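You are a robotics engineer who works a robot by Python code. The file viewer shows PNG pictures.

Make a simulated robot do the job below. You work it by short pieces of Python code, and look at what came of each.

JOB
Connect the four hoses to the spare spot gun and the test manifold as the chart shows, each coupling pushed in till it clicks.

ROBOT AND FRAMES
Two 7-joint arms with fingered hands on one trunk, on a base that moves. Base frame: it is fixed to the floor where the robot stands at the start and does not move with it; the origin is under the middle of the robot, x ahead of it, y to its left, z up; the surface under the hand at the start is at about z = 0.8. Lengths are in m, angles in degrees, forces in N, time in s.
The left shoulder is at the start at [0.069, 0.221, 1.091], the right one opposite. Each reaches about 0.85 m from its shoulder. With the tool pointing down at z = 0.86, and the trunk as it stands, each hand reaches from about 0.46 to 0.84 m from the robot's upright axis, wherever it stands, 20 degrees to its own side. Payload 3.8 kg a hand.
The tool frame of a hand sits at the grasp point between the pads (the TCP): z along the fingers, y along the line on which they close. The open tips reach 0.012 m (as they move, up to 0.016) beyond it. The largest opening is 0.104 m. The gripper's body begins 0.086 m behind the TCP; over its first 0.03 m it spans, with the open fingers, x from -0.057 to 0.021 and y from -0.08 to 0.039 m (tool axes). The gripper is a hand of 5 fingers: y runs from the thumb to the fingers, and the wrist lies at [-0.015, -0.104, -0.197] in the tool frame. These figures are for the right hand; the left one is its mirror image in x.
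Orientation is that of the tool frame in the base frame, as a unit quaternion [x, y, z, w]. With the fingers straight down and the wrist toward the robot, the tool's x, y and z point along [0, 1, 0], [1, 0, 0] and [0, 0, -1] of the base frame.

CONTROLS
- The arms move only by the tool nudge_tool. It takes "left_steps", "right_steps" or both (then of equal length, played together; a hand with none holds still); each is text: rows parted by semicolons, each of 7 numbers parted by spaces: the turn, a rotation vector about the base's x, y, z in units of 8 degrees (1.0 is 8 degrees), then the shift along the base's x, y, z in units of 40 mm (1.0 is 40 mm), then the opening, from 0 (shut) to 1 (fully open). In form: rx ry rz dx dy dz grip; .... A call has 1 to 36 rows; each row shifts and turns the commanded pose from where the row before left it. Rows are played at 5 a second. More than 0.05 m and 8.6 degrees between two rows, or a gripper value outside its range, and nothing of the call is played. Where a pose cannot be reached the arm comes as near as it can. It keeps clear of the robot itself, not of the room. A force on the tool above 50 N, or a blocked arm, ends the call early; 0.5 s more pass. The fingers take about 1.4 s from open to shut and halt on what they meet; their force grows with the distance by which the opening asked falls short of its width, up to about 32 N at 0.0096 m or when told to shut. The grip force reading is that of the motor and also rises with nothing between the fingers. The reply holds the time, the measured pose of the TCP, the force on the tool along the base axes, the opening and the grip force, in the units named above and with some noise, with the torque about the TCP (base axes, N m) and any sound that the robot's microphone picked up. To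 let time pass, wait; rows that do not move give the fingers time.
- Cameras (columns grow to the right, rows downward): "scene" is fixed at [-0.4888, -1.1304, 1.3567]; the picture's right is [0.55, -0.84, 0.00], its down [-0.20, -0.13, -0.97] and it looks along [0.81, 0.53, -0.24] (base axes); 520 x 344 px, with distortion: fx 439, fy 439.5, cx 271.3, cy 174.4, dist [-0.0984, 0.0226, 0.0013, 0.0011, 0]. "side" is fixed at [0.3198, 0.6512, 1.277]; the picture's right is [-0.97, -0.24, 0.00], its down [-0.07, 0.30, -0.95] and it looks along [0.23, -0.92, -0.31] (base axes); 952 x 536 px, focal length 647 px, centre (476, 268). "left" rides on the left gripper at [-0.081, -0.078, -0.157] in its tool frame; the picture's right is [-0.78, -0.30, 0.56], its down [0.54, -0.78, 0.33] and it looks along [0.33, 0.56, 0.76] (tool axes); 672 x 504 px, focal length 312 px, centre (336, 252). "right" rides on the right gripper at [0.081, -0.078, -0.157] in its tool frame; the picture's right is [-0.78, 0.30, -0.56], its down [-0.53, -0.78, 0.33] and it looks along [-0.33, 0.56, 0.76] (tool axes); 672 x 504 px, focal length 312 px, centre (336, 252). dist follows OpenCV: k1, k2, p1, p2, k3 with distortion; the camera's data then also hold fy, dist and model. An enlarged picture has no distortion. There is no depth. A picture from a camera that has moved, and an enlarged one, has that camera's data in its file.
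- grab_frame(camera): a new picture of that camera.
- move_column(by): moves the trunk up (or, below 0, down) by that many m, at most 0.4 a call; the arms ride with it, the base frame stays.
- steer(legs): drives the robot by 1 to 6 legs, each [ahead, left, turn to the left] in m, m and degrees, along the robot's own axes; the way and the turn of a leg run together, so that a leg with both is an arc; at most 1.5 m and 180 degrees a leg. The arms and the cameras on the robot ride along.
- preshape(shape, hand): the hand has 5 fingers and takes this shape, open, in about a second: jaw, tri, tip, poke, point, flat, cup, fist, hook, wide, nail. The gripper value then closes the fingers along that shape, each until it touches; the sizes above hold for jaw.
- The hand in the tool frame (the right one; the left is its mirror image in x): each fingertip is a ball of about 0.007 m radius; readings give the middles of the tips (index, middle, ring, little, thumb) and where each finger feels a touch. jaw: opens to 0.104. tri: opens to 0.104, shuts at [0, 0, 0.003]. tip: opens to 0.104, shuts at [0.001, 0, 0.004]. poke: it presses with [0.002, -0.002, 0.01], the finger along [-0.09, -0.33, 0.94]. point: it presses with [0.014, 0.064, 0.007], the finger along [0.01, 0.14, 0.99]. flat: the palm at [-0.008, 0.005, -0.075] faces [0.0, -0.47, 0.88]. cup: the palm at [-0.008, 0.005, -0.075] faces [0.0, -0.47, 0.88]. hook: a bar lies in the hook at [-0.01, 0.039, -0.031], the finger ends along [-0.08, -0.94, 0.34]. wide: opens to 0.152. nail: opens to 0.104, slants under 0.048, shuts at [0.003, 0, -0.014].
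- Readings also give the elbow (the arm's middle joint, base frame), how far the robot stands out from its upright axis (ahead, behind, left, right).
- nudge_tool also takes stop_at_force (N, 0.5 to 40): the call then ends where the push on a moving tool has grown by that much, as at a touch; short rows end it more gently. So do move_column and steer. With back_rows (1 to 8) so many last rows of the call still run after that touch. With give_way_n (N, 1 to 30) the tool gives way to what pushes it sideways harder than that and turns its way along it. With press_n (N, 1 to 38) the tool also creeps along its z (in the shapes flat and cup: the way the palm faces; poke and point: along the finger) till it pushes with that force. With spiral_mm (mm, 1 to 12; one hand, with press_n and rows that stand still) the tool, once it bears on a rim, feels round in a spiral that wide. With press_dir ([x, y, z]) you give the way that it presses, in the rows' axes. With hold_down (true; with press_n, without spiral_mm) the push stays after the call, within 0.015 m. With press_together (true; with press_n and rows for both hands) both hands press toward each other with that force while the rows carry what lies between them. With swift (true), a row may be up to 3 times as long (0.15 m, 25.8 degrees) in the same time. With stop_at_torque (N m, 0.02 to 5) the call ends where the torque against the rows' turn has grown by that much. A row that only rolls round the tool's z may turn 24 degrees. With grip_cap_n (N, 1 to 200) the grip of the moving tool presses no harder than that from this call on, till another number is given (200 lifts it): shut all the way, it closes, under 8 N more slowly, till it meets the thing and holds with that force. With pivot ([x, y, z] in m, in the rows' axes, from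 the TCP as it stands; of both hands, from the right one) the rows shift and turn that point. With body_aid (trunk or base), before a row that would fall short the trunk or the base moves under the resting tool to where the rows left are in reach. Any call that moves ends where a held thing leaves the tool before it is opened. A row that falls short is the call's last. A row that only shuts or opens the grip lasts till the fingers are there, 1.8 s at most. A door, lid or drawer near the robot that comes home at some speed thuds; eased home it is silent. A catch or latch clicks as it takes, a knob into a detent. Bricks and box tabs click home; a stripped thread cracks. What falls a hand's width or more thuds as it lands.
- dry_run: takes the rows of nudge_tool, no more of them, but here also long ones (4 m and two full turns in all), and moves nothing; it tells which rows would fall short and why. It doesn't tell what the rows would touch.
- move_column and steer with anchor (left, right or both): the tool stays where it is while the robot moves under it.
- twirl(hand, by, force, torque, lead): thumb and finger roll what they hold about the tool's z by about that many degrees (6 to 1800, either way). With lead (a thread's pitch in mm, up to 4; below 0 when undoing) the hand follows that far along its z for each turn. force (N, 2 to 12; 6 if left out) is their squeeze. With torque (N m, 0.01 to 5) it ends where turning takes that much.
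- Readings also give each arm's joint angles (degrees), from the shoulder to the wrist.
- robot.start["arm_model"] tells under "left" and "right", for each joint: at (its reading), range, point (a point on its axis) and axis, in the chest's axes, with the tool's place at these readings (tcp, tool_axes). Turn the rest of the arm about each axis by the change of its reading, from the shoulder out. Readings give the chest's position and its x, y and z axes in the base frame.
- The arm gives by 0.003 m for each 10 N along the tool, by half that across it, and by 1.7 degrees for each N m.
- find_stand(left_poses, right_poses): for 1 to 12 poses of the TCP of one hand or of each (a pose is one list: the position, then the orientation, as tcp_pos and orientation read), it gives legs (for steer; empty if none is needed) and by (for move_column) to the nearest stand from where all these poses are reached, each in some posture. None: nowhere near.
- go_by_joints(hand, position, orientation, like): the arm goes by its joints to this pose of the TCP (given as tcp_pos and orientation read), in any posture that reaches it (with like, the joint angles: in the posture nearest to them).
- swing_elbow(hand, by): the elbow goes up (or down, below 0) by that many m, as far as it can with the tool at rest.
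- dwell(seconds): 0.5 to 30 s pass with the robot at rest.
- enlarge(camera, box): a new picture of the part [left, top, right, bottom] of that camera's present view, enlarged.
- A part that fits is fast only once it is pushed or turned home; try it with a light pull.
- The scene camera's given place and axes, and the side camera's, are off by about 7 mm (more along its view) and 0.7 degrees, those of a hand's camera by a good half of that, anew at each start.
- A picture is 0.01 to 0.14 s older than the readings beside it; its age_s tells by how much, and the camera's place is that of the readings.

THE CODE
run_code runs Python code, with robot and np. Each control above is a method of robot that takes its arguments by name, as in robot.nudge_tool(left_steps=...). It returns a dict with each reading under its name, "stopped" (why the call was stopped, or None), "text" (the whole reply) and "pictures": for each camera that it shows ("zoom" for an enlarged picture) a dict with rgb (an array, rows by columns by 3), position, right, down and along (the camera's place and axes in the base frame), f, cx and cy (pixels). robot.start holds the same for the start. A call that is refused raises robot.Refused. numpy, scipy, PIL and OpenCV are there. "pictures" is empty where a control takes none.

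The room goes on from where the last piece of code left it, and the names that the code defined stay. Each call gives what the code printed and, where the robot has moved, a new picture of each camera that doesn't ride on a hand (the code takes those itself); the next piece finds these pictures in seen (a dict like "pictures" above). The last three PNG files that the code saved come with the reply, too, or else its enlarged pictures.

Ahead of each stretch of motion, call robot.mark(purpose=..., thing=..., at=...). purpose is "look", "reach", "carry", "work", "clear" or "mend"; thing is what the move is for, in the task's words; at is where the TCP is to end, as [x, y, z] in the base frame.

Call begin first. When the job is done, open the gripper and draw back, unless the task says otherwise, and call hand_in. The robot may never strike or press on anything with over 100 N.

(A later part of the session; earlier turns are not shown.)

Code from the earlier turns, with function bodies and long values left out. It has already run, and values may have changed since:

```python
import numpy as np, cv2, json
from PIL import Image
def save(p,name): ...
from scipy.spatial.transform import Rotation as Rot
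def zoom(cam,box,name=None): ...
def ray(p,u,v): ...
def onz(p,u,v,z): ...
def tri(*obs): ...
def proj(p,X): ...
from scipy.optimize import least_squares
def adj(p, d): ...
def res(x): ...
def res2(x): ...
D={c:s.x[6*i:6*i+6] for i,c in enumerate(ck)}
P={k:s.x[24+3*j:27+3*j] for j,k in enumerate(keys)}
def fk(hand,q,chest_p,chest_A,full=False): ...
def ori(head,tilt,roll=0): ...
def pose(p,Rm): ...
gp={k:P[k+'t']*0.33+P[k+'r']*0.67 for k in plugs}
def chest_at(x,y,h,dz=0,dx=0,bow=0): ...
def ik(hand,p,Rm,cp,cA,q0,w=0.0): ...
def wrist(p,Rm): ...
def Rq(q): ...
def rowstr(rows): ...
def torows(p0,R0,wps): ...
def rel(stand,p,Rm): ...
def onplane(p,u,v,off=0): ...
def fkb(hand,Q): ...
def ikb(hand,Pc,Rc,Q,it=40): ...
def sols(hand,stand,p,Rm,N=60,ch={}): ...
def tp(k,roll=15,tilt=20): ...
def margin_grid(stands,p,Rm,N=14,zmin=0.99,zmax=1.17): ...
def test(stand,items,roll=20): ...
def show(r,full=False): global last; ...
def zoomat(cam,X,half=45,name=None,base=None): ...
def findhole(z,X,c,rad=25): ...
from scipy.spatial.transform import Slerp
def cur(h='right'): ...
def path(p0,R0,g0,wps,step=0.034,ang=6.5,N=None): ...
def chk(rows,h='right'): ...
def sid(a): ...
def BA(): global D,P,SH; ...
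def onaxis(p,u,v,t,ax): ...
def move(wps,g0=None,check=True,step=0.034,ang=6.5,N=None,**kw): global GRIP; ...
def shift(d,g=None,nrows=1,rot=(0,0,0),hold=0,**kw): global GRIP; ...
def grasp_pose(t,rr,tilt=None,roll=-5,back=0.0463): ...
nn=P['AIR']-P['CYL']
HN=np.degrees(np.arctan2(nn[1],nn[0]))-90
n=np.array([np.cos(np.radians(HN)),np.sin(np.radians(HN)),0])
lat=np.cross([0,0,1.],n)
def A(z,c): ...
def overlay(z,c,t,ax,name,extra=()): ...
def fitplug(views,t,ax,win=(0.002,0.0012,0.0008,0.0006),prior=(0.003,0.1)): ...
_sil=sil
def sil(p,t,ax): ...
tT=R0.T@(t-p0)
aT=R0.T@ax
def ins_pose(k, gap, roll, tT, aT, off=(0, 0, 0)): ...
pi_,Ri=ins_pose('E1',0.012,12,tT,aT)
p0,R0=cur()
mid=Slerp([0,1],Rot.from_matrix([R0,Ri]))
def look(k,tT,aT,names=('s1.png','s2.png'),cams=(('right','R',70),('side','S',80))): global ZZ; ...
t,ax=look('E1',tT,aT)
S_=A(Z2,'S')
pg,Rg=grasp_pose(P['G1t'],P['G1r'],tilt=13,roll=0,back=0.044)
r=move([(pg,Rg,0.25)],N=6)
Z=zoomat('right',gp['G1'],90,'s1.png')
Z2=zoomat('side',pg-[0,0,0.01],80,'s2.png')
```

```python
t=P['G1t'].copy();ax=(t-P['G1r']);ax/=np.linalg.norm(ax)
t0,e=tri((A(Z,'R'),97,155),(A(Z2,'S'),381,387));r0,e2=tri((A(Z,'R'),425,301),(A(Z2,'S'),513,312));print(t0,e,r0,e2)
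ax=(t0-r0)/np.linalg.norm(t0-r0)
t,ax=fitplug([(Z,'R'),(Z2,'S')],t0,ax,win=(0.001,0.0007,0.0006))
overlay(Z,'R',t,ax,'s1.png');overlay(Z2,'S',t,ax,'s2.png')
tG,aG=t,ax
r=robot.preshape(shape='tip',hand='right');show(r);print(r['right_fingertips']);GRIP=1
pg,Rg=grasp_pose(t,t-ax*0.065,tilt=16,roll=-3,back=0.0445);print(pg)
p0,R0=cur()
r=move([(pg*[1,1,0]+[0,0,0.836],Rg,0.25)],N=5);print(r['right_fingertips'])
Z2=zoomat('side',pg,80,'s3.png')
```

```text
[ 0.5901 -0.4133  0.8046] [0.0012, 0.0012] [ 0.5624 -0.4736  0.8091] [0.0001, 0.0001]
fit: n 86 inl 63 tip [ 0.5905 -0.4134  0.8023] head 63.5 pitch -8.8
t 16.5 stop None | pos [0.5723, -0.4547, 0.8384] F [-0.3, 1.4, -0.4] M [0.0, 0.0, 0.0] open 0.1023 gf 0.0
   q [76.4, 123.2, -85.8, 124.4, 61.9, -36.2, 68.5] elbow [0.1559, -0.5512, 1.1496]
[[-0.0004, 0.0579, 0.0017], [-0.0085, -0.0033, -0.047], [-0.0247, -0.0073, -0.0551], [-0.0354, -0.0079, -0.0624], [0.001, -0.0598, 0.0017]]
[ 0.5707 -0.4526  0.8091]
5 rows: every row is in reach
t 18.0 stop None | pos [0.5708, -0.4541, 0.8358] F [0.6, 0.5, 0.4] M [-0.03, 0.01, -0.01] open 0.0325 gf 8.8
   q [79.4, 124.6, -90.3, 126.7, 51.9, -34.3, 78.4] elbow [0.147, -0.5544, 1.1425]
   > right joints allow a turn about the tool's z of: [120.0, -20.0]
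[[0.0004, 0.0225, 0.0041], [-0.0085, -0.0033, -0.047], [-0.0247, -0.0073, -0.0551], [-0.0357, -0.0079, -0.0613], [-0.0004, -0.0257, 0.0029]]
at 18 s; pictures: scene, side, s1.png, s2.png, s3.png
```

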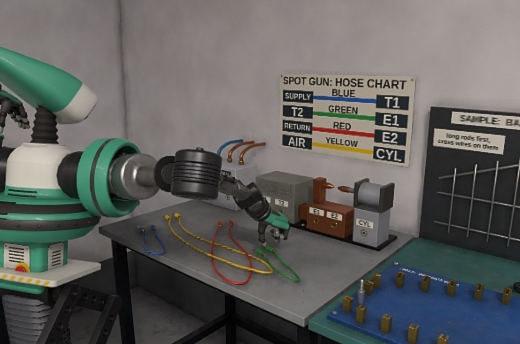

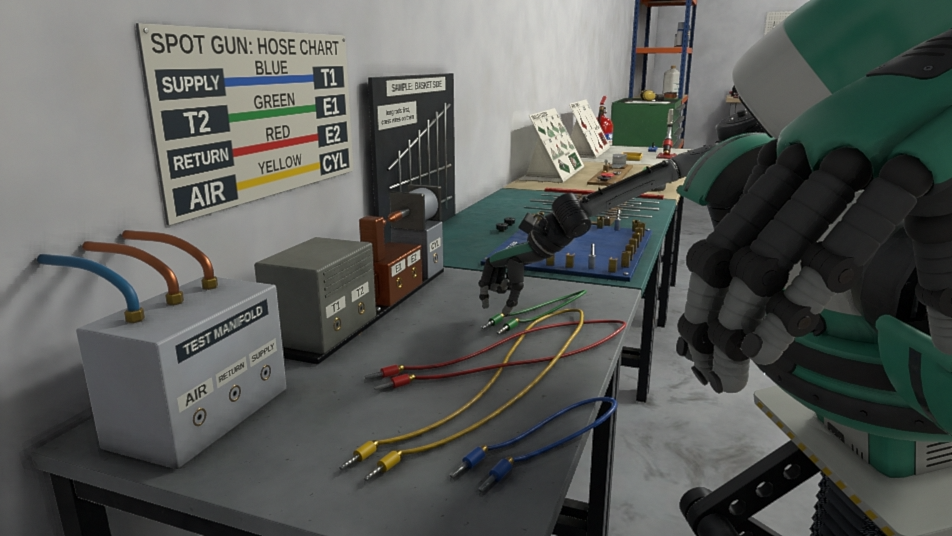

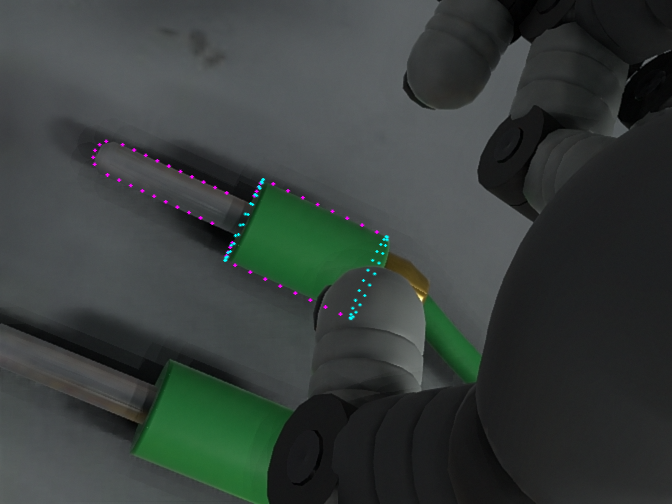

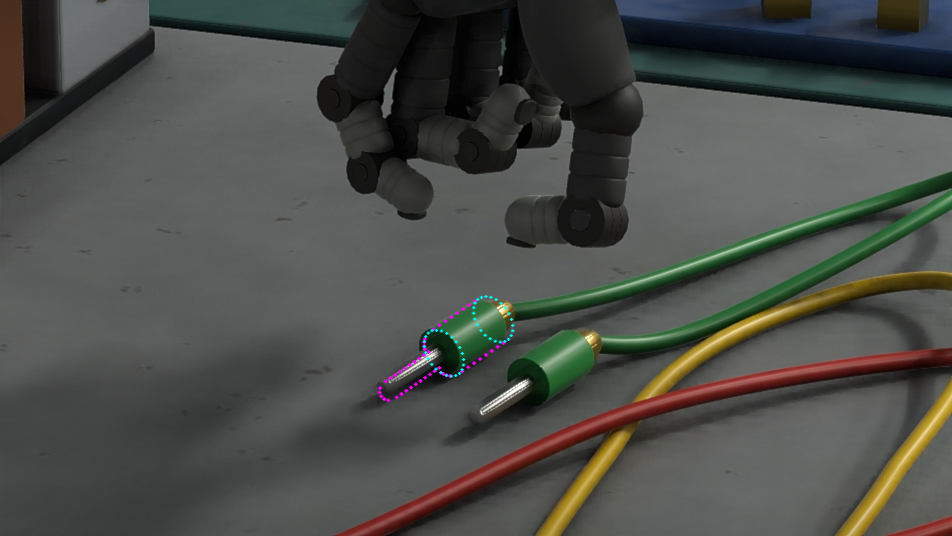

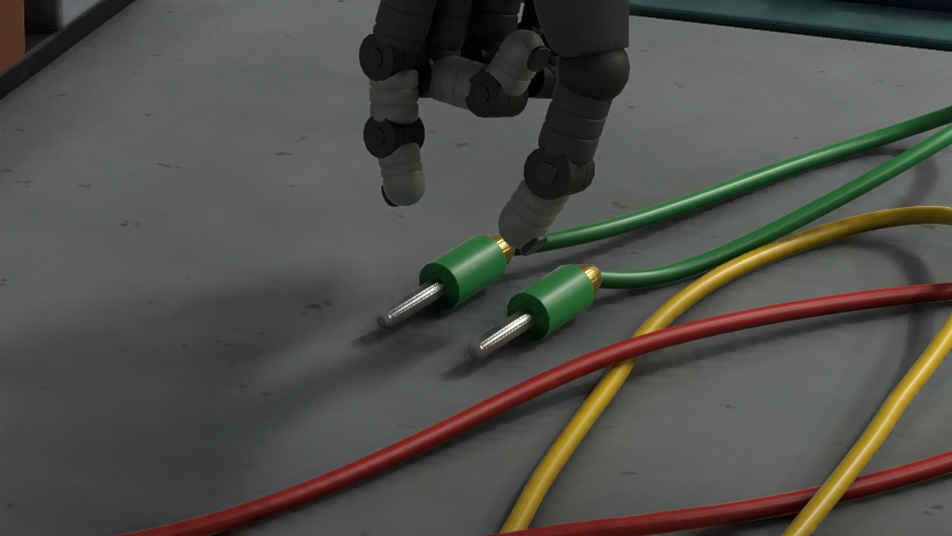

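```python
pg,Rg=grasp_pose(t0,r0,tilt=16,roll=-3,back=0.045);pg[2]=0.819
r=move([(pg,Rg,0.24)],N=3);print(r['right_fingertips'])
r=shift([0,0,-0.010],nrows=6,stop_at_force=4,hold=2);print(r['right_fingertips'])
```

```text
3 rows: every row is in reach
t 19.0 stop None | pos [0.5696, -0.454, 0.8203] F [0.3, -0.1, -0.3] M [-0.01, 0.02, 0.0] open 0.0223 gf 0.1
   q [79.5, 123.6, -93.5, 125.5, 48.9, -31.0, 79.3] elbow [0.1476, -0.5534, 1.1411]
   > right joints allow a turn about the tool's z of: [130.0, -20.0]
[[-0.0002, 0.0203, 0.0037], [-0.0085, -0.0033, -0.047], [-0.0247, -0.0073, -0.0551], [-0.0369, -0.0074, -0.062], [-0.001, -0.0204, 0.0034]]
t 20.8 stop stopped in row 6 (right hand): the force on the tool changed by as much as was asked; the commanded pose now lies on the row's line, as far along as the tool got | pos [0.5694, -0.4535, 0.8139] F [0.3, 0.8, 0.5] M [0.02, 0.03, -0.03] open 0.0229 gf 0.1
   q [79.8, 123.0, -94.6, 125.1, 47.3, -30.7, 80.5] elbow [0.157, -0.5515, 1.1388]
   > right_touch: [-, -, -, -, [-0.0054, -0.024, 0.0095]]
   > right joints allow a turn about the tool's z of: [130.0, -20.0]
   > stopped in row 6 (right hand): the force on the tool changed by as much as was asked; the commanded pose now lies on the row's line, as far along as the tool got
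[[-0.0002, 0.0203, 0.0037], [-0.0085, -0.0033, -0.047], [-0.0247, -0.0073, -0.0551], [-0.0369, -0.0074, -0.062], [-0.0006, -0.0203, 0.0038]]
at 21 s; pictures: scene, side
```

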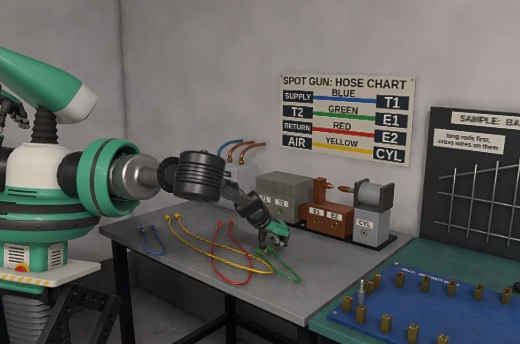

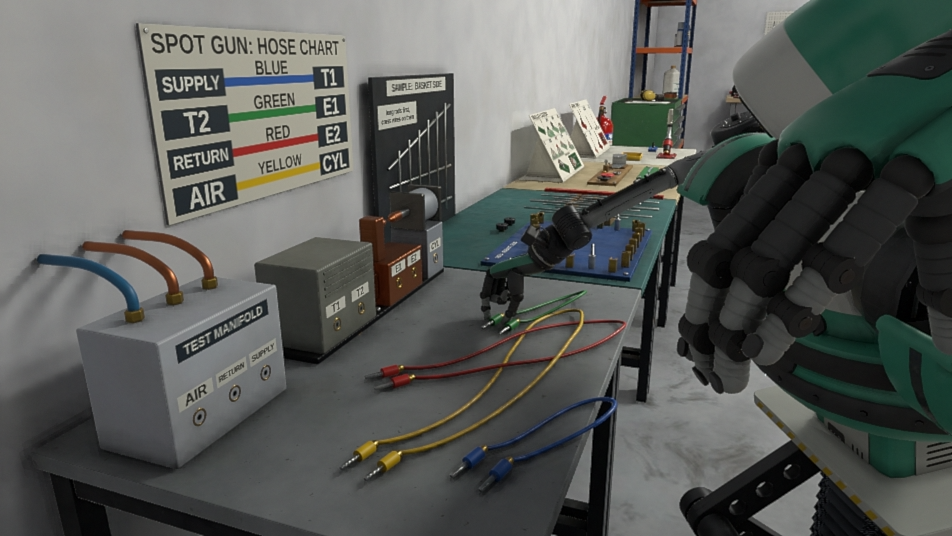

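```python
rows=[[0,0,0,0,0,-0.0018/0.04,0.24],[0]*6+[0],[0]*6+[0],[0]*6+[0]]
r=robot.nudge_tool(right_steps=rowstr(rows),grip_cap_n=7);GRIP=0;show(r);print(r['right_fingertips'])
Z=zoomat('right',pg+[0.004,0.01,-0.01],80,'s1.png');Z2=zoomat('side',pg,80,'s2.png');Z3=zoomat('scene',pg,44,'s3.png')
```

```text
t 22.6 stop None | pos [0.5697, -0.454, 0.8136] F [-0.9, 0.9, 4.1] M [0.03, 0.07, 0.01] open 0.0064 gf 7.4
   q [79.7, 122.9, -94.7, 124.8, 47.4, -30.5, 80.5] elbow [0.154, -0.5533, 1.1383]
   > right_mean force: [-1.43, 0.31, 4.92]
   > right_touch: [[0.0004, 0.0046, 0.0051], -, -, -, [-0.0009, -0.0131, 0.007]]
   > right joints allow a turn about the tool's z of: [130.0, -20.0]
[[0.0008, 0.0088, 0.005], [-0.009, -0.0031, -0.0548], [-0.0247, -0.0069, -0.0622], [-0.0368, -0.0069, -0.0681], [0.0013, -0.016, 0.0036]]
at 23 s; pictures: scene, side, s1.png, s2.png, s3.png
```

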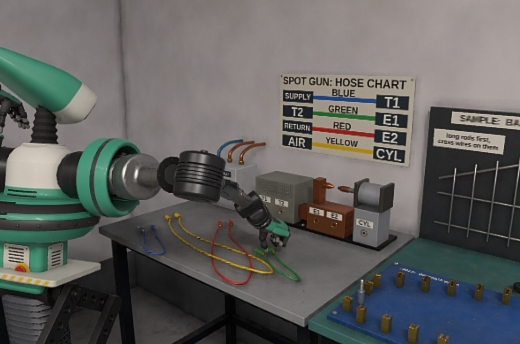

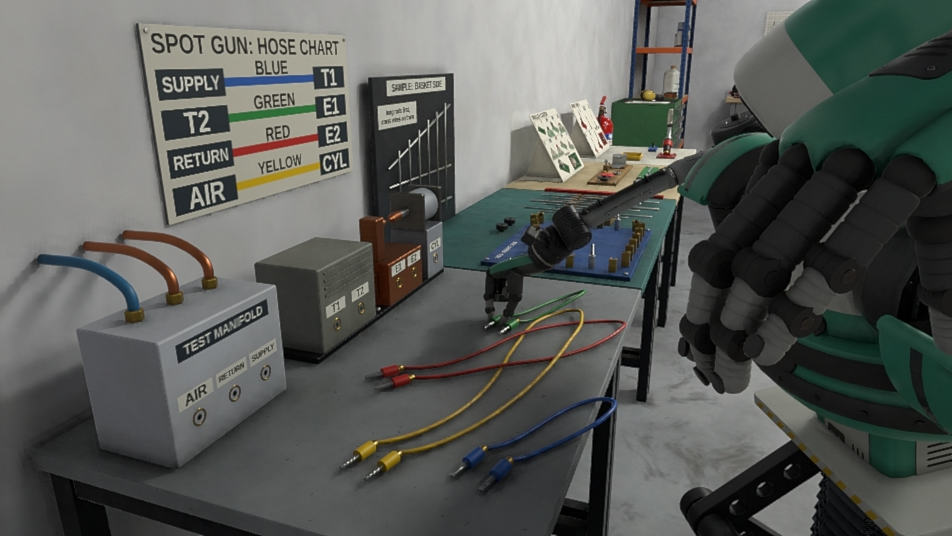

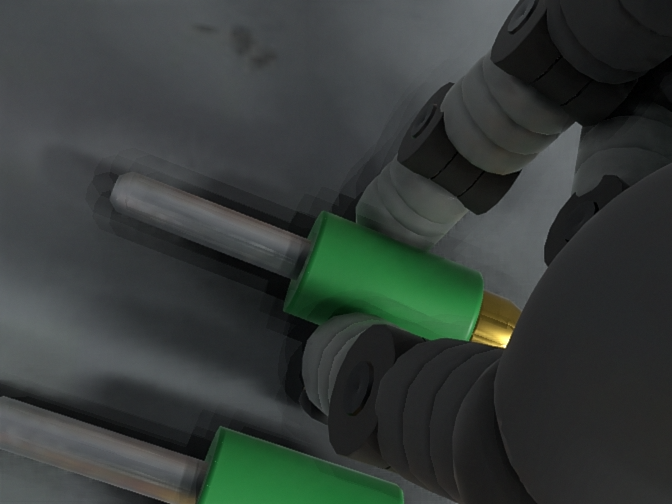

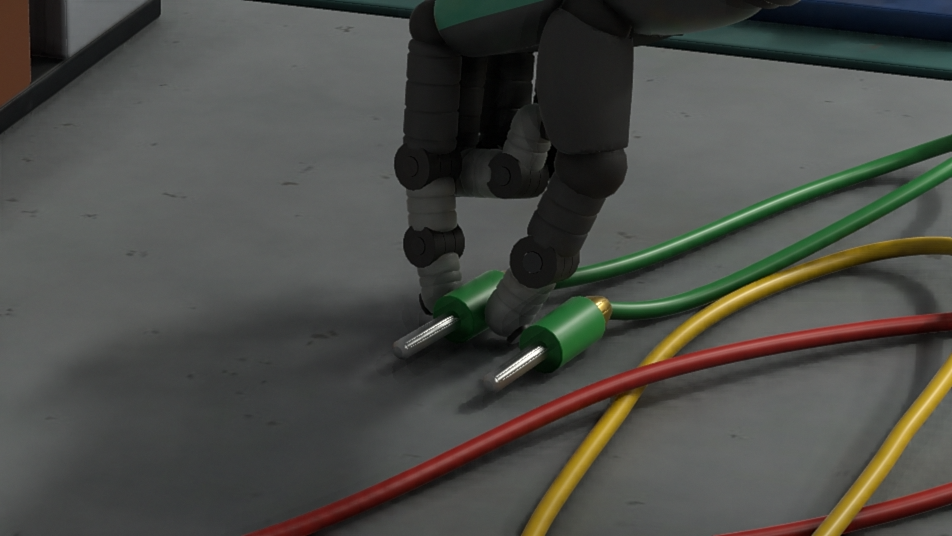

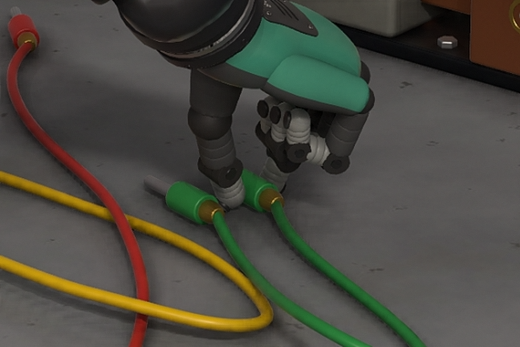

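```python
robot.mark(purpose='carry',thing='green hose coupling to E1',at=[0.728,-0.493,0.852])
r=shift([0,0,0.032],nrows=4);print(r['right_fingertips'])
p0,R0=cur()
Z=zoomat('right',p0+R0@[0.015,0,0.008],80,'s1.png');Z2=zoomat('side',p0,80,'s2.png');Z3=zoomat('scene',p0,44,'s3.png')
```

```text
t 23.8 stop None | pos [0.5706, -0.454, 0.845] F [-0.6, 0.0, 0.8] M [-0.01, -0.01, 0.0] open 0.0083 gf 3.7
   q [77.4, 125.7, -88.0, 126.7, 55.4, -32.4, 75.3] elbow [0.1405, -0.5475, 1.1496]
   > right_touch: [[0.0007, 0.0049, 0.0044], -, -, -, [-0.0005, -0.0103, 0.0038]]
   > right joints allow a turn about the tool's z of: [130.0, -10.0]
[[0.0016, 0.0106, 0.005], [-0.009, -0.0031, -0.0548], [-0.0251, -0.005, -0.0624], [-0.0365, -0.0071, -0.0669], [-0.0005, -0.0159, 0.0027]]
at 24 s; pictures: scene, side, s1.png, s2.png, s3.png
```

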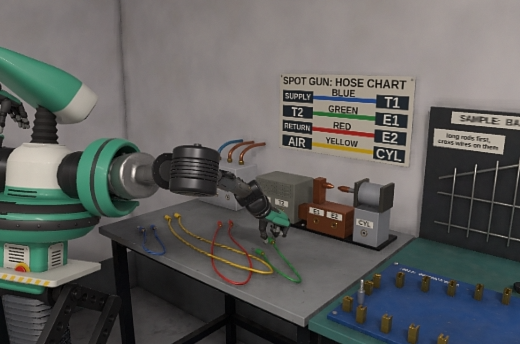

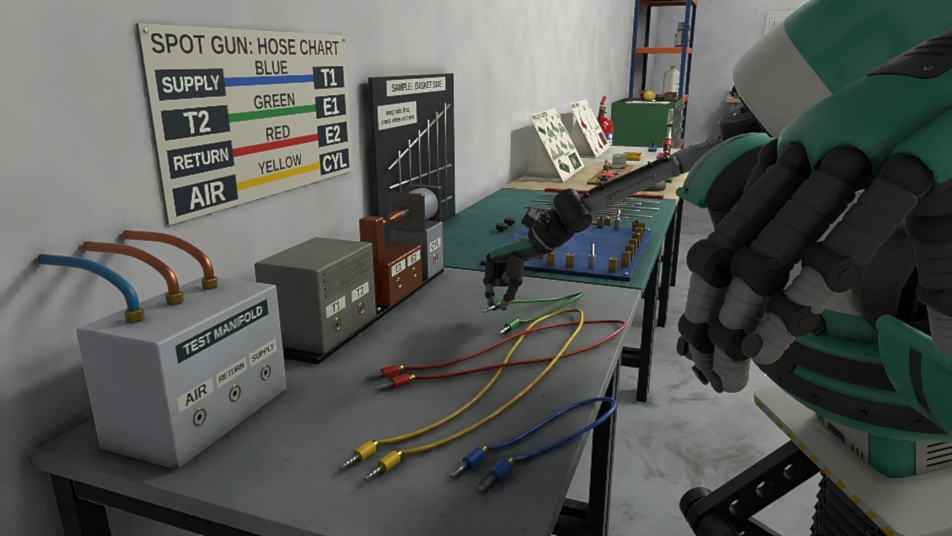

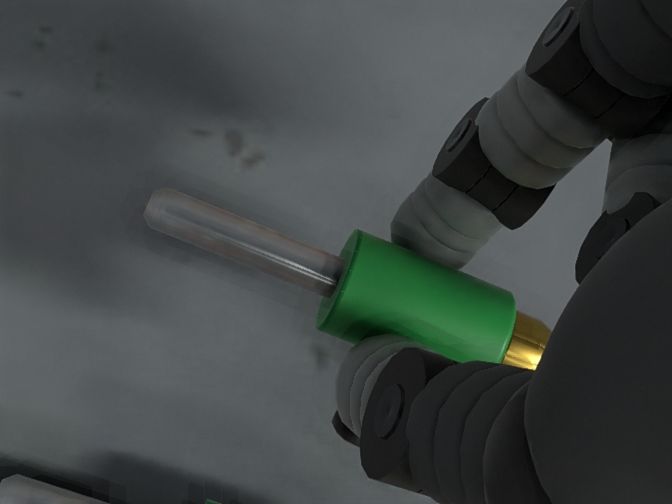

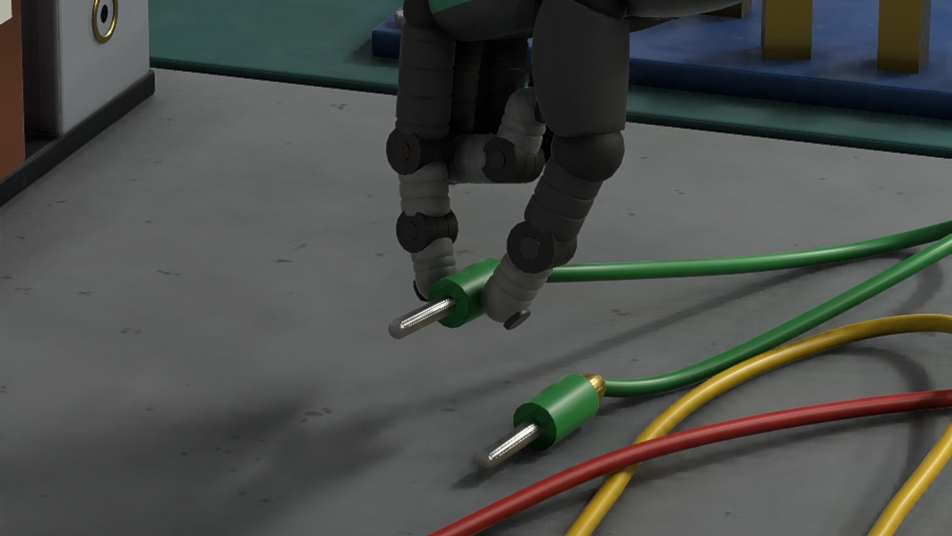

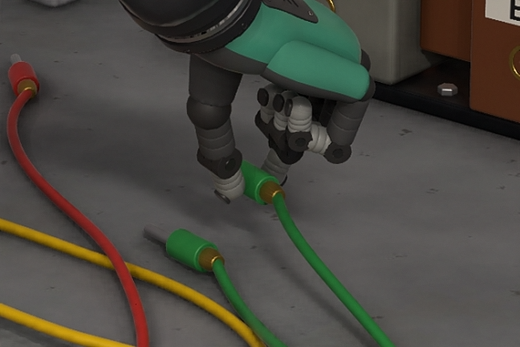

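```python
from scipy.ndimage import map_coordinates
def shifted(z,c,duv):
    p=A(z,c);p['cx']=p['cx']+duv[0];p['cy']=p['cy']+duv[1];return p
def fitplug(views,t,ax,win=(0.002,0.0012,0.0008,0.0005),prior=(0.004,0.15),offs=None,offsig=0.001):
    # views: (zoom, camera letter); offs: known picture offsets (from the socket), else they are fitted for all but the first view
    t0=t.copy();ax0=ax.copy();a=np.cross(ax,[0,0,1.]);a/=np.linalg.norm(a);b=np.cross(ax,a);nv=len(views);x=np.zeros(5+2*nv)
    base=[shifted(z,c,offs[i] if offs is not None else (0,0)) for i,(z,c) in enumerate(views)]
    scl=[p['f']/((t-p['position'])@p['along']) for p in base]
    sig=np.repeat([1e-5]+[offsig]*(nv-1),2)
    def un(x):
        v=ax0+a*x[3]+b*x[4];ps=[]
        for i,p in enumerate(base):
            q=dict(p);q['cx']=p['cx']+x[5+2*i]*scl[i];q['cy']=p['cy']+x[6+2*i]*scl[i];ps.append(q)
        return t0+x[:3],v/np.linalg.norm(v),ps
    ims=[cv2.GaussianBlur(z['rgb'].astype(np.float32),(0,0),0.9) for z,c in views]
    for wn in win:
        t,ax,ps=un(x);M=[]
        for vi,(p,im) in enumerate(zip(ps,ims)):
            for j,(X,w,tag) in enumerate(sil(p,t,ax)):
                u=proj(p,X);d=(proj(p,X+w*1e-3)-u);sc=np.linalg.norm(d);d/=sc
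                if not(8<u[0]<im.shape[1]-8 and 8<u[1]<im.shape[0]-8): continue
                ss=np.arange(-wn*1000*sc-2,wn*1000*sc+2,0.25);pts=u+ss[:,None]*d-0.5
                pr=np.stack([map_coordinates(im[...,k],[pts[:,1],pts[:,0]],order=1,mode='nearest') for k in range(3)],1)
                if tag=='body':
                    ch=pr.max(1)-pr.min(1);sat=ch/(pr.max(1)+15);g=-np.gradient(ch)*4
                    if sat[0]<0.3 or sat[-1]>0.75*sat[0]: continue
                    wt=1
                else:
                    g=np.linalg.norm(np.gradient(pr,axis=0),axis=1)*2;wt=0.6 if views[vi][1]=='R' else 0.35
                    if wn>0.0015: continue
                g=g*np.exp(-0.5*(ss/(wn*1000*sc))**2);i=np.argmax(g)
                if g[i]>0.8: M.append((vi,j,u+ss[i]*d,d,sc/wt))
        def f(x):
            t,ax,ps=un(x);S=[sil(p,t,ax) for p in ps]
            return np.r_[[((proj(ps[vi],S[vi][j][0])-u)@d)/sc/0.15 for vi,j,u,d,sc in M],x[:3]/prior[0],x[3:5]/prior[1],x[5:]/sig]
        s=least_squares(f,x,loss='soft_l1' if wn>0.001 else 'cauchy',x_scale=[.001]*3+[.02]*2+[.001]*(2*nv));x=s.x
    t,ax,ps=un(x);print('fit: n',len(M),'inl',int((np.abs(s.fun[:len(M)])<1.5).sum()),'tip',t,'head %.1f pitch %.1f'%(np.degrees(np.arctan2(ax[1],ax[0])),np.degrees(np.arcsin(ax[2]))),'off mm',x[7:]*1000)
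    return t,ax,ps
def overlay(z,p,t,ax,name,extra=(),crop=None):
    im=z['rgb'].copy();k=1;o=np.zeros(2)
    if crop:
        c=proj(p,t-ax*0.015);o=np.maximum(c-[crop,crop*0.7],0).astype(int);im=im[o[1]:o[1]+int(1.4*crop),o[0]:o[0]+2*crop];k=3;im=cv2.resize(im,None,fx=k,fy=k,interpolation=cv2.INTER_CUBIC)
    pp=lambda X:(proj(p,X)-o)*k
    for X,w,tag in sil(p,t,ax): cv2.circle(im,tuple((pp(X)*8-4).astype(int)),10,(255,0,255),-1,cv2.LINE_AA,3)
    a=np.cross(ax,[0,0,1.]);a/=np.linalg.norm(a);b=np.cross(ax,a)
    for s_ in (0.03,0.055):
        for th in np.linspace(0,2*np.pi,24,endpoint=False): cv2.circle(im,tuple((pp(t-ax*s_+0.008*(a*np.cos(th)+b*np.sin(th)))*8-4).astype(int)),7,(0,255,255),-1,cv2.LINE_AA,3)
    for X in extra: cv2.drawMarker(im,tuple(pp(X).astype(int)),(255,0,0),cv2.MARKER_CROSS,9)
    Image.fromarray(im).save(name)
t0,e=tri((A(Z,'R'),146,205),(A(Z2,'S'),393,331));f0,e2=tri((A(Z,'R'),338,280),(A(Z2,'S'),448,304));print(t0,e,f0,e2)
ax=(t0-f0)/np.linalg.norm(t0-f0);print(ax)
t,ax,ps=fitplug([(Z,'R'),(Z2,'S')],t0,ax)
overlay(Z,ps[0],t,ax,'s1.png');overlay(Z2,ps[1],t,ax,'s2.png',crop=150)
p0,R0=cur();tT=R0.T@(t-p0);aT=R0.T@ax;print(tT,aT,tT-aT*tT[0]/aT[0])
```

```text
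[ 0.5864 -0.4121  0.838 ] [0.0008, 0.0008] [ 0.5755 -0.4399  0.8374] [0.0007, 0.0007]
[0.3624 0.9318 0.0192]
fit: n 84 inl 83 tip [ 0.5868 -0.4124  0.8364] head 67.7 pitch 0.7 off mm [-0.3377 -1.5608]
[ 0.0404 -0.0033  0.0204] [ 0.9638 -0.0464  0.2626] [ 0.     -0.0014  0.0094]
at 24 s; pictures: s1.png, s2.png
```

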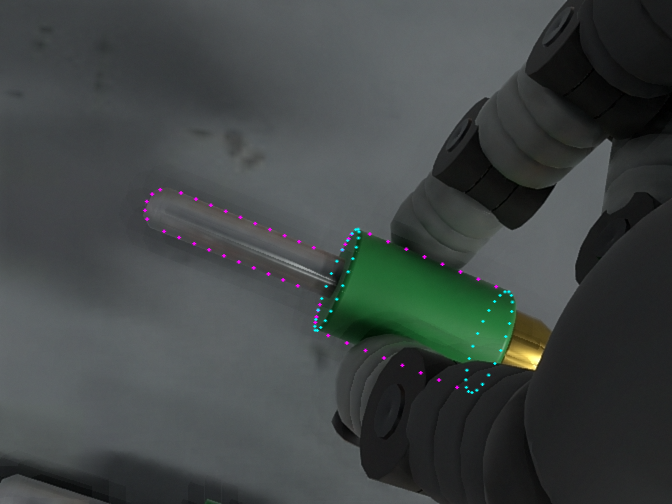

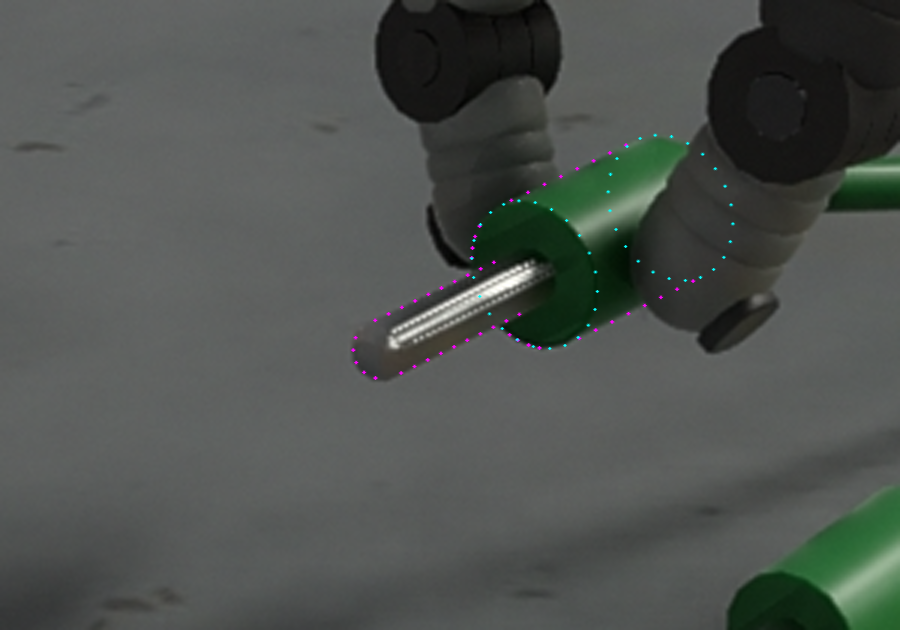

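```python
def look(k,tT,aT,names=('s1.png','s2.png'),cams=(('right','R',80),('side','S',80)),usehole=True,tg=None):
    global ZZ,PS
    p0,R0=cur();t=p0+R0@tT;ax=R0@aT
    ZZ=[(zoomat(cm,t-ax*0.012,hf),c) for cm,c,hf in cams]
    offs=None
    if usehole:
        offs=[]
        for z,c in ZZ:
            h,pr,a=findhole(z,P[k],c,30 if c=='R' else 14);offs.append(h-pr);print(c,'hole',h,'off px',h-pr,'area',a)
    t,ax,PS=fitplug(ZZ,t,ax,offs=offs,offsig=0.0003 if usehole else 0.001,win=(0.004,0.002,0.0012,0.0008,0.0005))
    for (z,c),p,nm in zip(ZZ,PS,names): overlay(z,p,t,ax,nm,[P[k]],crop=150 if c=='S' else None)
    d=t-P[k];print('tip rel socket: gap %.1f left %.1f up %.1f mm; yaw %.1f pitch %.1f'%(-d@n*1e3,d@lat*1e3,d[2]*1e3,np.degrees(np.arcsin(ax@lat)),np.degrees(np.arcsin(ax[2]))))
    print('in tool',R0.T@(t-p0),R0.T@ax)
    return t,ax
pi_,Ri=ins_pose('E1',0.014,12,tT,aT);print(pi_)
p0,R0=cur()
mid=Slerp([0,1],Rot.from_matrix([R0,Ri]))
r=move([(pi_-n*0.05+[0,0,0.008],mid(0.85).as_matrix(),0),(pi_,Ri,0)],step=0.025,ang=6,grip_cap_n=14);print(r['right_fingertips'])
t,ax=look('E1',tT,aT)
```

```text
[ 0.725  -0.4947  0.8576]
14 rows: every row is in reach
t 27.0 stop None | pos [0.7238, -0.4946, 0.8571] F [-0.9, -0.2, -0.1] M [0.02, 0.0, -0.01] open 0.0079 gf 6.7
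   q [82.4, 80.0, -71.8, 80.0, 58.8, -89.6, 124.8] elbow [0.3542, -0.5079, 1.0717]
   > right_touch: [[0.0006, 0.0051, 0.005], -, -, -, [0.0023, -0.0101, 0.0035]]
   > right joints allow a turn about the tool's z of: [60.0, -90.0]
[[0.0023, 0.0098, 0.0058], [-0.0088, -0.0031, -0.0579], [-0.0251, -0.0041, -0.0651], [-0.0373, -0.0056, -0.0698], [0.0021, -0.0165, 0.0036]]
R hole [145.3016 188.2857] off px [-15.0643  11.4365] area 252
S hole [405.8577 260.4837] off px [-0.1747  0.2632] area 123
fit: n 72 inl 66 tip [ 0.7657 -0.4994  0.8506] head -7.2 pitch 3.9 off mm [-0.0921  0.0244]
tip rel socket: gap 17.5 left -3.5 up 1.6 mm; yaw -1.0 pitch 3.9
in tool [ 0.039  -0.      0.0173] [ 0.9799 -0.0376  0.1957]
at 27 s; pictures: scene, side, s1.png, s2.png
```

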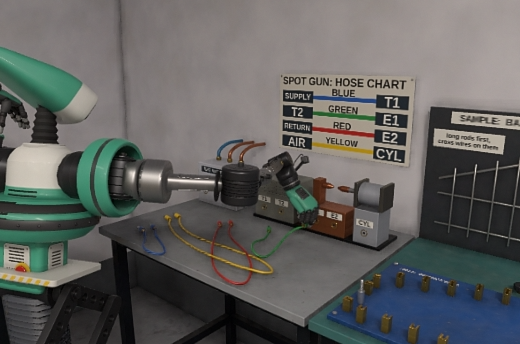

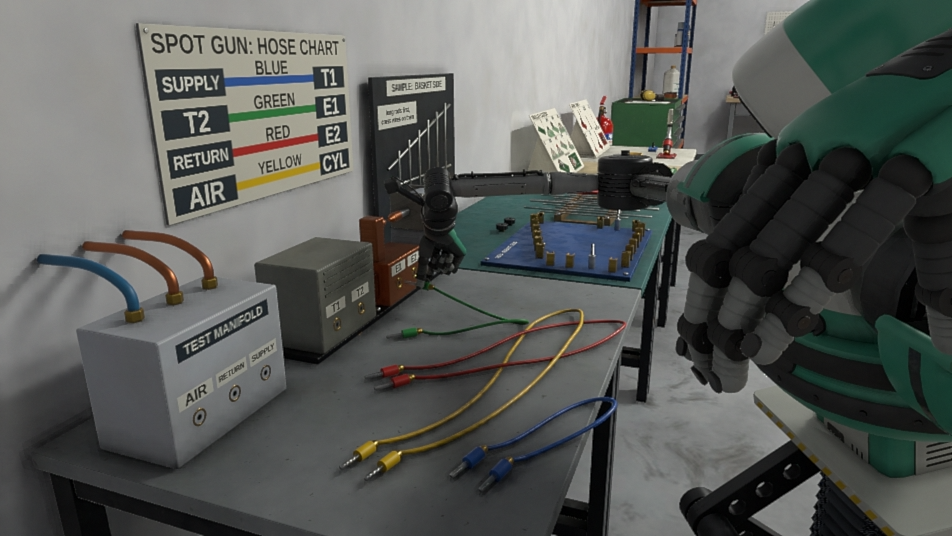

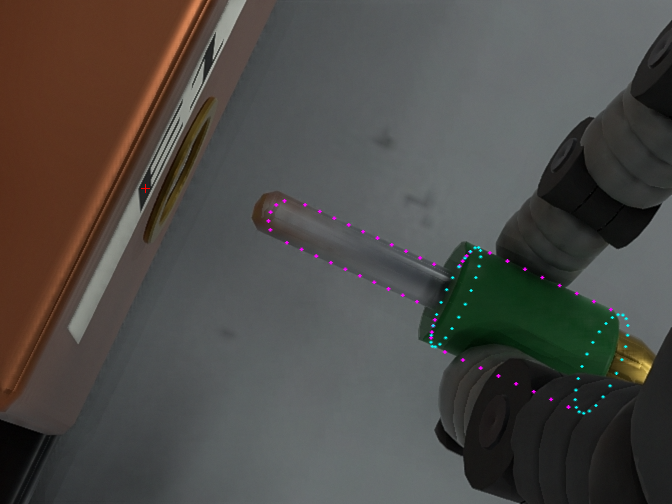

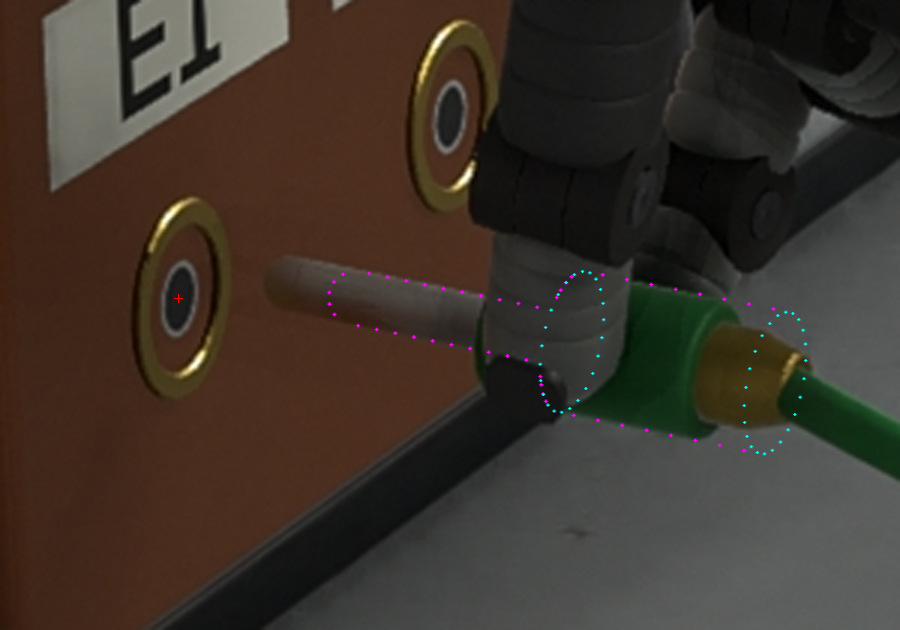

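```python
def findring(z,X,c):
    p=A(z,c);hsv=cv2.cvtColor(cv2.GaussianBlur(z['rgb'],(0,0),0.8),cv2.COLOR_RGB2HSV).astype(int)
    m=(hsv[...,0]>=17)&(hsv[...,0]<=34)&(hsv[...,1]>85)
    Xc=X-n*0.0008;ring=np.array([proj(p,Xc+0.011*(lat*np.cos(a)+np.array([0,0,1])*np.sin(a))) for a in np.linspace(0,2*np.pi,60)])
    mk=np.zeros(m.shape,np.uint8);cv2.fillConvexPoly(mk,ring.astype(np.int32),1);sc=p['f']/((X-p['position'])@p['along'])*1e-3
    mk=cv2.dilate(mk,cv2.getStructuringElement(cv2.MORPH_ELLIPSE,(int(10*sc)|1,)*2));m&=mk>0
    yy,xx=np.nonzero(m);pts=np.c_[xx,yy]+.5
    rc=ring-ring.mean(0);e1,e2=np.linalg.svd(rc)[2]
    lo=np.percentile(pts@e1,[0.3,99.7]);l2=np.percentile(pts@e2,[0.5,99.5])
    cen=e1*lo.mean()+e2*l2.mean();pr=e1*((ring@e1).max()+(ring@e1).min())/2+e2*((ring@e2).max()+(ring@e2).min())/2
    print('  ring len px %.1f (model %.1f) wid %.1f (%.1f)'%(lo[1]-lo[0],np.ptp(ring@e1),l2[1]-l2[0],np.ptp(ring@e2)))
    return cen,pr,len(pts)
def look(k,tT,aT,names=('s1.png','s2.png'),cams=(('right','R',80),('side','S',80)),usehole=True,offs=None):
    global ZZ,PS,OFFS
    p0,R0=cur();t=p0+R0@tT;ax=R0@aT
    ZZ=[(zoomat(cm,t-ax*0.012,hf),c) for cm,c,hf in cams]
    if usehole and offs is None:
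        offs=[]
        for z,c in ZZ:
            h,pr,a=findring(z,P[k],c) if c=='R' else findhole(z,P[k],c,10);offs.append(h-pr);print(c,'hole',h,'off px',h-pr,'area',a)
    OFFS=offs
    if offs is not None:
        p=shifted(ZZ[0][0],'R',offs[0]);u=proj(A(ZZ[0][0],'R'),t);o,d=ray(p,*u);t=o+d*((t-o)@d)
    # coarse axial search in the side view by the body's colour is left to the wide first window
    t,ax,PS=fitplug(ZZ,t,ax,offs=offs,offsig=0.0004 if usehole else 0.001,win=(0.004,0.003,0.002,0.0014,0.001,0.0007,0.0005))
    for (z,c),p,nm in zip(ZZ,PS,names): overlay(z,p,t,ax,nm,[P[k]],crop=150 if c=='S' else None)
    d=t-P[k];print('tip rel socket: gap %.1f left %.1f up %.1f mm; yaw %.1f pitch %.1f'%(-d@n*1e3,d@lat*1e3,d[2]*1e3,np.degrees(np.arcsin(ax@lat)),np.degrees(np.arcsin(ax[2]))))
    print('in tool',R0.T@(t-p0),R0.T@ax)
    return t,ax
t,ax=look('E1',np.array([0.0425,-0.002,0.017]),np.array([0.9799,-0.0376,0.1957]))
```

```text
ring len px 152.5 (model 157.3) wid 17.6 (13.7)
R hole [180.9609 186.6986] off px [15.9909 -9.7478] area 1846
S hole [405.7174 266.6522] off px [-0.315   0.4316] area 92
fit: n 73 inl 68 tip [ 0.7699 -0.4949  0.8533] head -7.8 pitch 3.9 off mm [-0.3836  0.0556]
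tip rel socket: gap 13.8 left 1.5 up 4.4 mm; yaw -1.6 pitch 3.9
in tool [ 0.0428 -0.0056  0.0166] [ 0.9808 -0.0263  0.1933]
at 27 s; pictures: s1.png, s2.png
```

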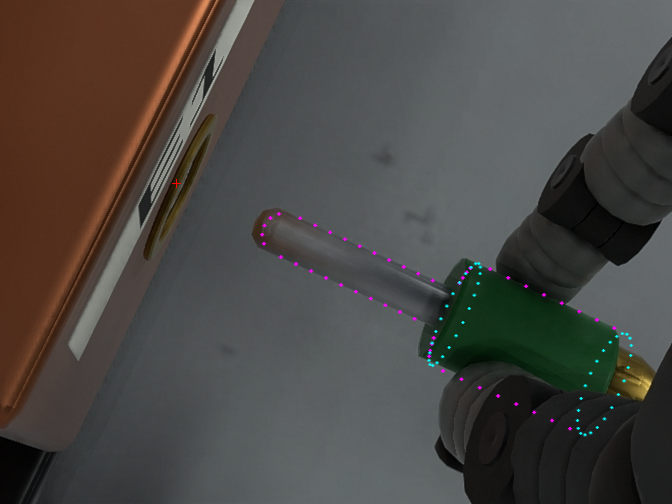

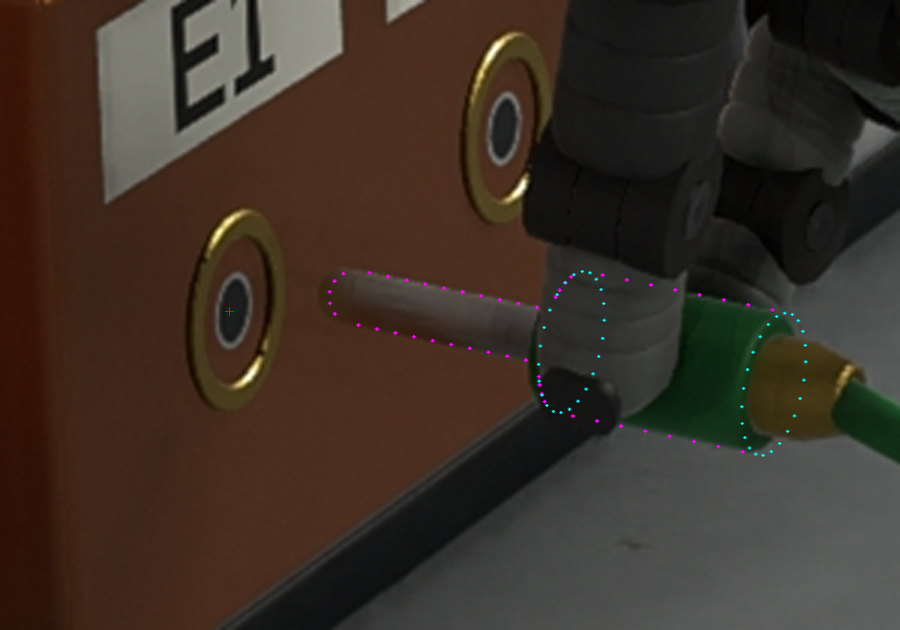

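```python
def align(k,t,ax,gap,fr=1.0,nrows=3,pitch=0,**kw):
    p0,R0=cur();tg=n*np.cos(np.radians(pitch))+np.array([0,0,np.sin(np.radians(pitch))])
    c=np.cross(ax,tg);rv=c/max(np.linalg.norm(c),1e-9)*np.arcsin(np.linalg.norm(c))*fr;Rr=Rot.from_rotvec(rv).as_matrix()
    d=(P[k]-n*gap)-(p0+Rr@(t-p0));print('shift',d*1000,'rot',np.degrees(rv))
    return shift(d,nrows=nrows,rot=np.degrees(rv),**kw)
t=t+ax*0.0013
p0,R0=cur();tT=R0.T@(t-p0);aT=R0.T@ax
r=align('E1',t,ax,0.003,pitch=0.5,grip_cap_n=24);print(r['right_fingertips'])
t,ax=look('E1',tT,aT)
```

```text
shift [ 9.5956 -3.8668 -1.6502] rot [0.3566 3.4233 1.6454]
t 28.1 stop None | pos [0.7348, -0.4991, 0.8545] F [0.4, 0.2, -1.0] M [0.01, 0.02, 0.04] open 0.0071 gf 10.6
   q [83.7, 76.1, -71.4, 72.8, 58.8, -91.3, 118.6] elbow [0.3672, -0.4907, 1.0698]
   > right_touch: [[0.0006, 0.0055, 0.0048], -, -, -, [0.0007, -0.0096, 0.0037]]
   > right joints allow a turn about the tool's z of: [50.0, -90.0]
[[0.0011, 0.0094, 0.0042], [-0.0087, -0.0027, -0.0588], [-0.0251, -0.0041, -0.0651], [-0.0373, -0.0056, -0.0698], [0.0008, -0.0161, 0.0026]]
  ring len px 32.4 (model 160.7) wid 17.8 (2.6)
R hole [288.7854 205.9257] off px [ 37.9663 -12.9515] area 90
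S hole [441.5283 260.7547] off px [-0.2041  0.5342] area 106
fit: n 71 inl 65 tip [ 0.7824 -0.4978  0.8493] head -8.6 pitch -0.2 off mm [0.4791 0.084 ]
tip rel socket: gap 1.0 left -0.0 up 0.3 mm; yaw -2.4 pitch -0.2
in tool [ 0.0448 -0.0066  0.0157] [0.9806 0.0114 0.1956]
at 28 s; pictures: scene, side, s1.png, s2.png
```

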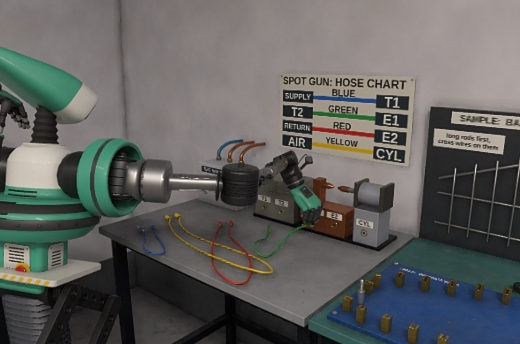

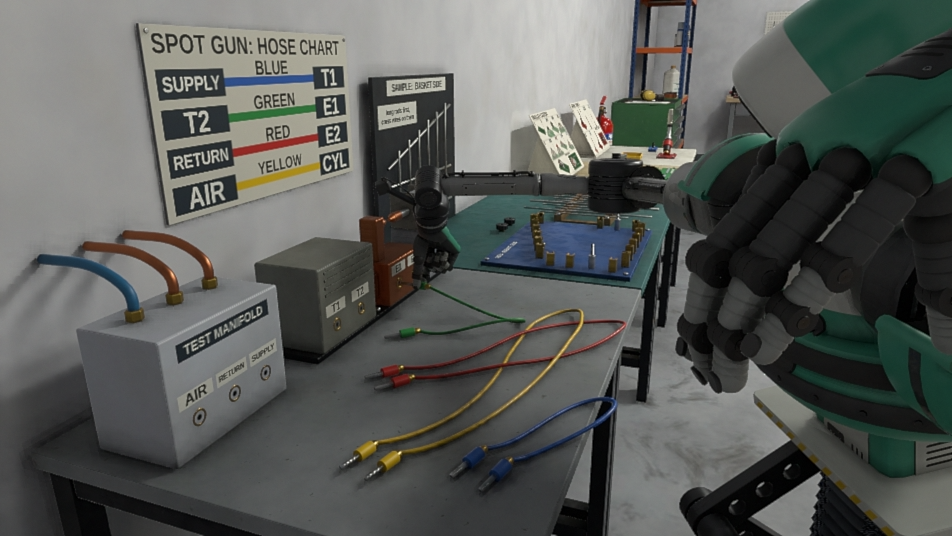

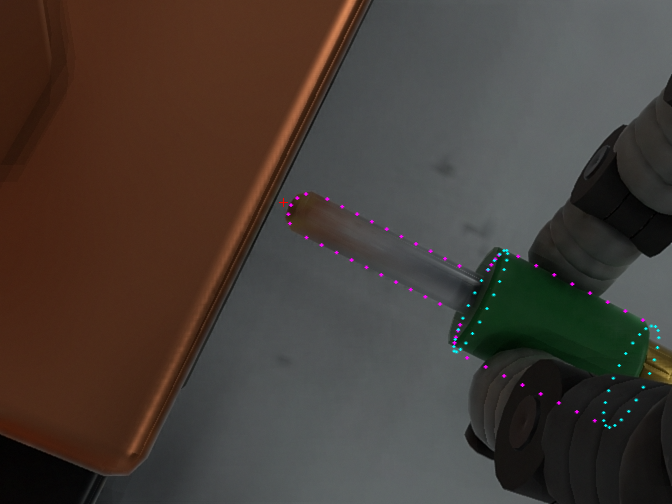

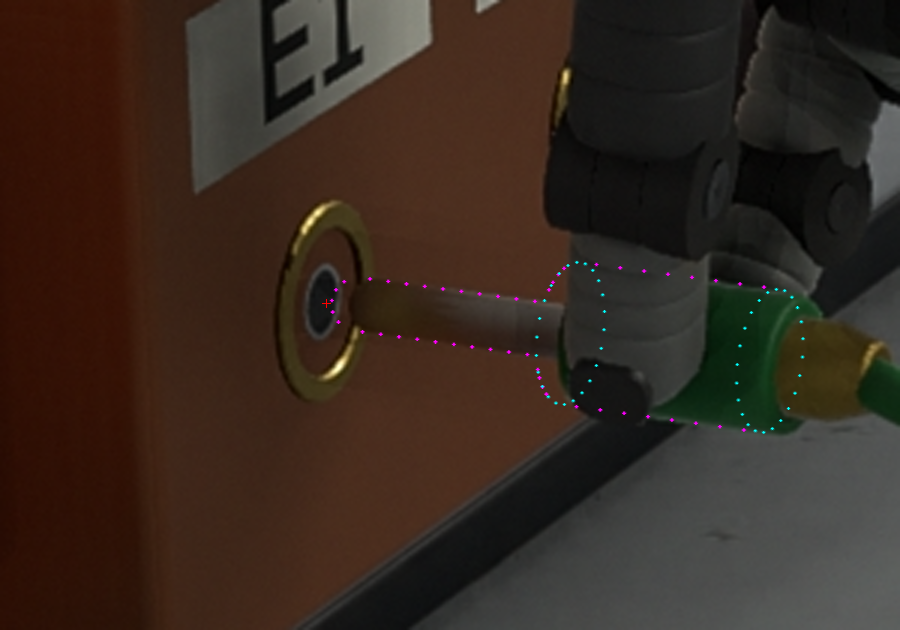

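```python
_sil2=sil
t,ax=look('E1',np.array([0.0445,-0.004,0.0165]),np.array([0.9806,0.0114,0.1956]),offs=[np.array([16,-9.7]),np.array([-0.3,0.4])])
```

```text
fit: n 74 inl 65 tip [ 0.7789 -0.4991  0.8489] head -8.3 pitch 0.1 off mm [-1.3465  0.0987]
tip rel socket: gap 4.4 left -1.7 up -0.0 mm; yaw -2.1 pitch 0.1
in tool [ 0.0416 -0.0048  0.0151] [0.9816 0.005  0.191 ]
at 28 s; pictures: s1.png, s2.png
```

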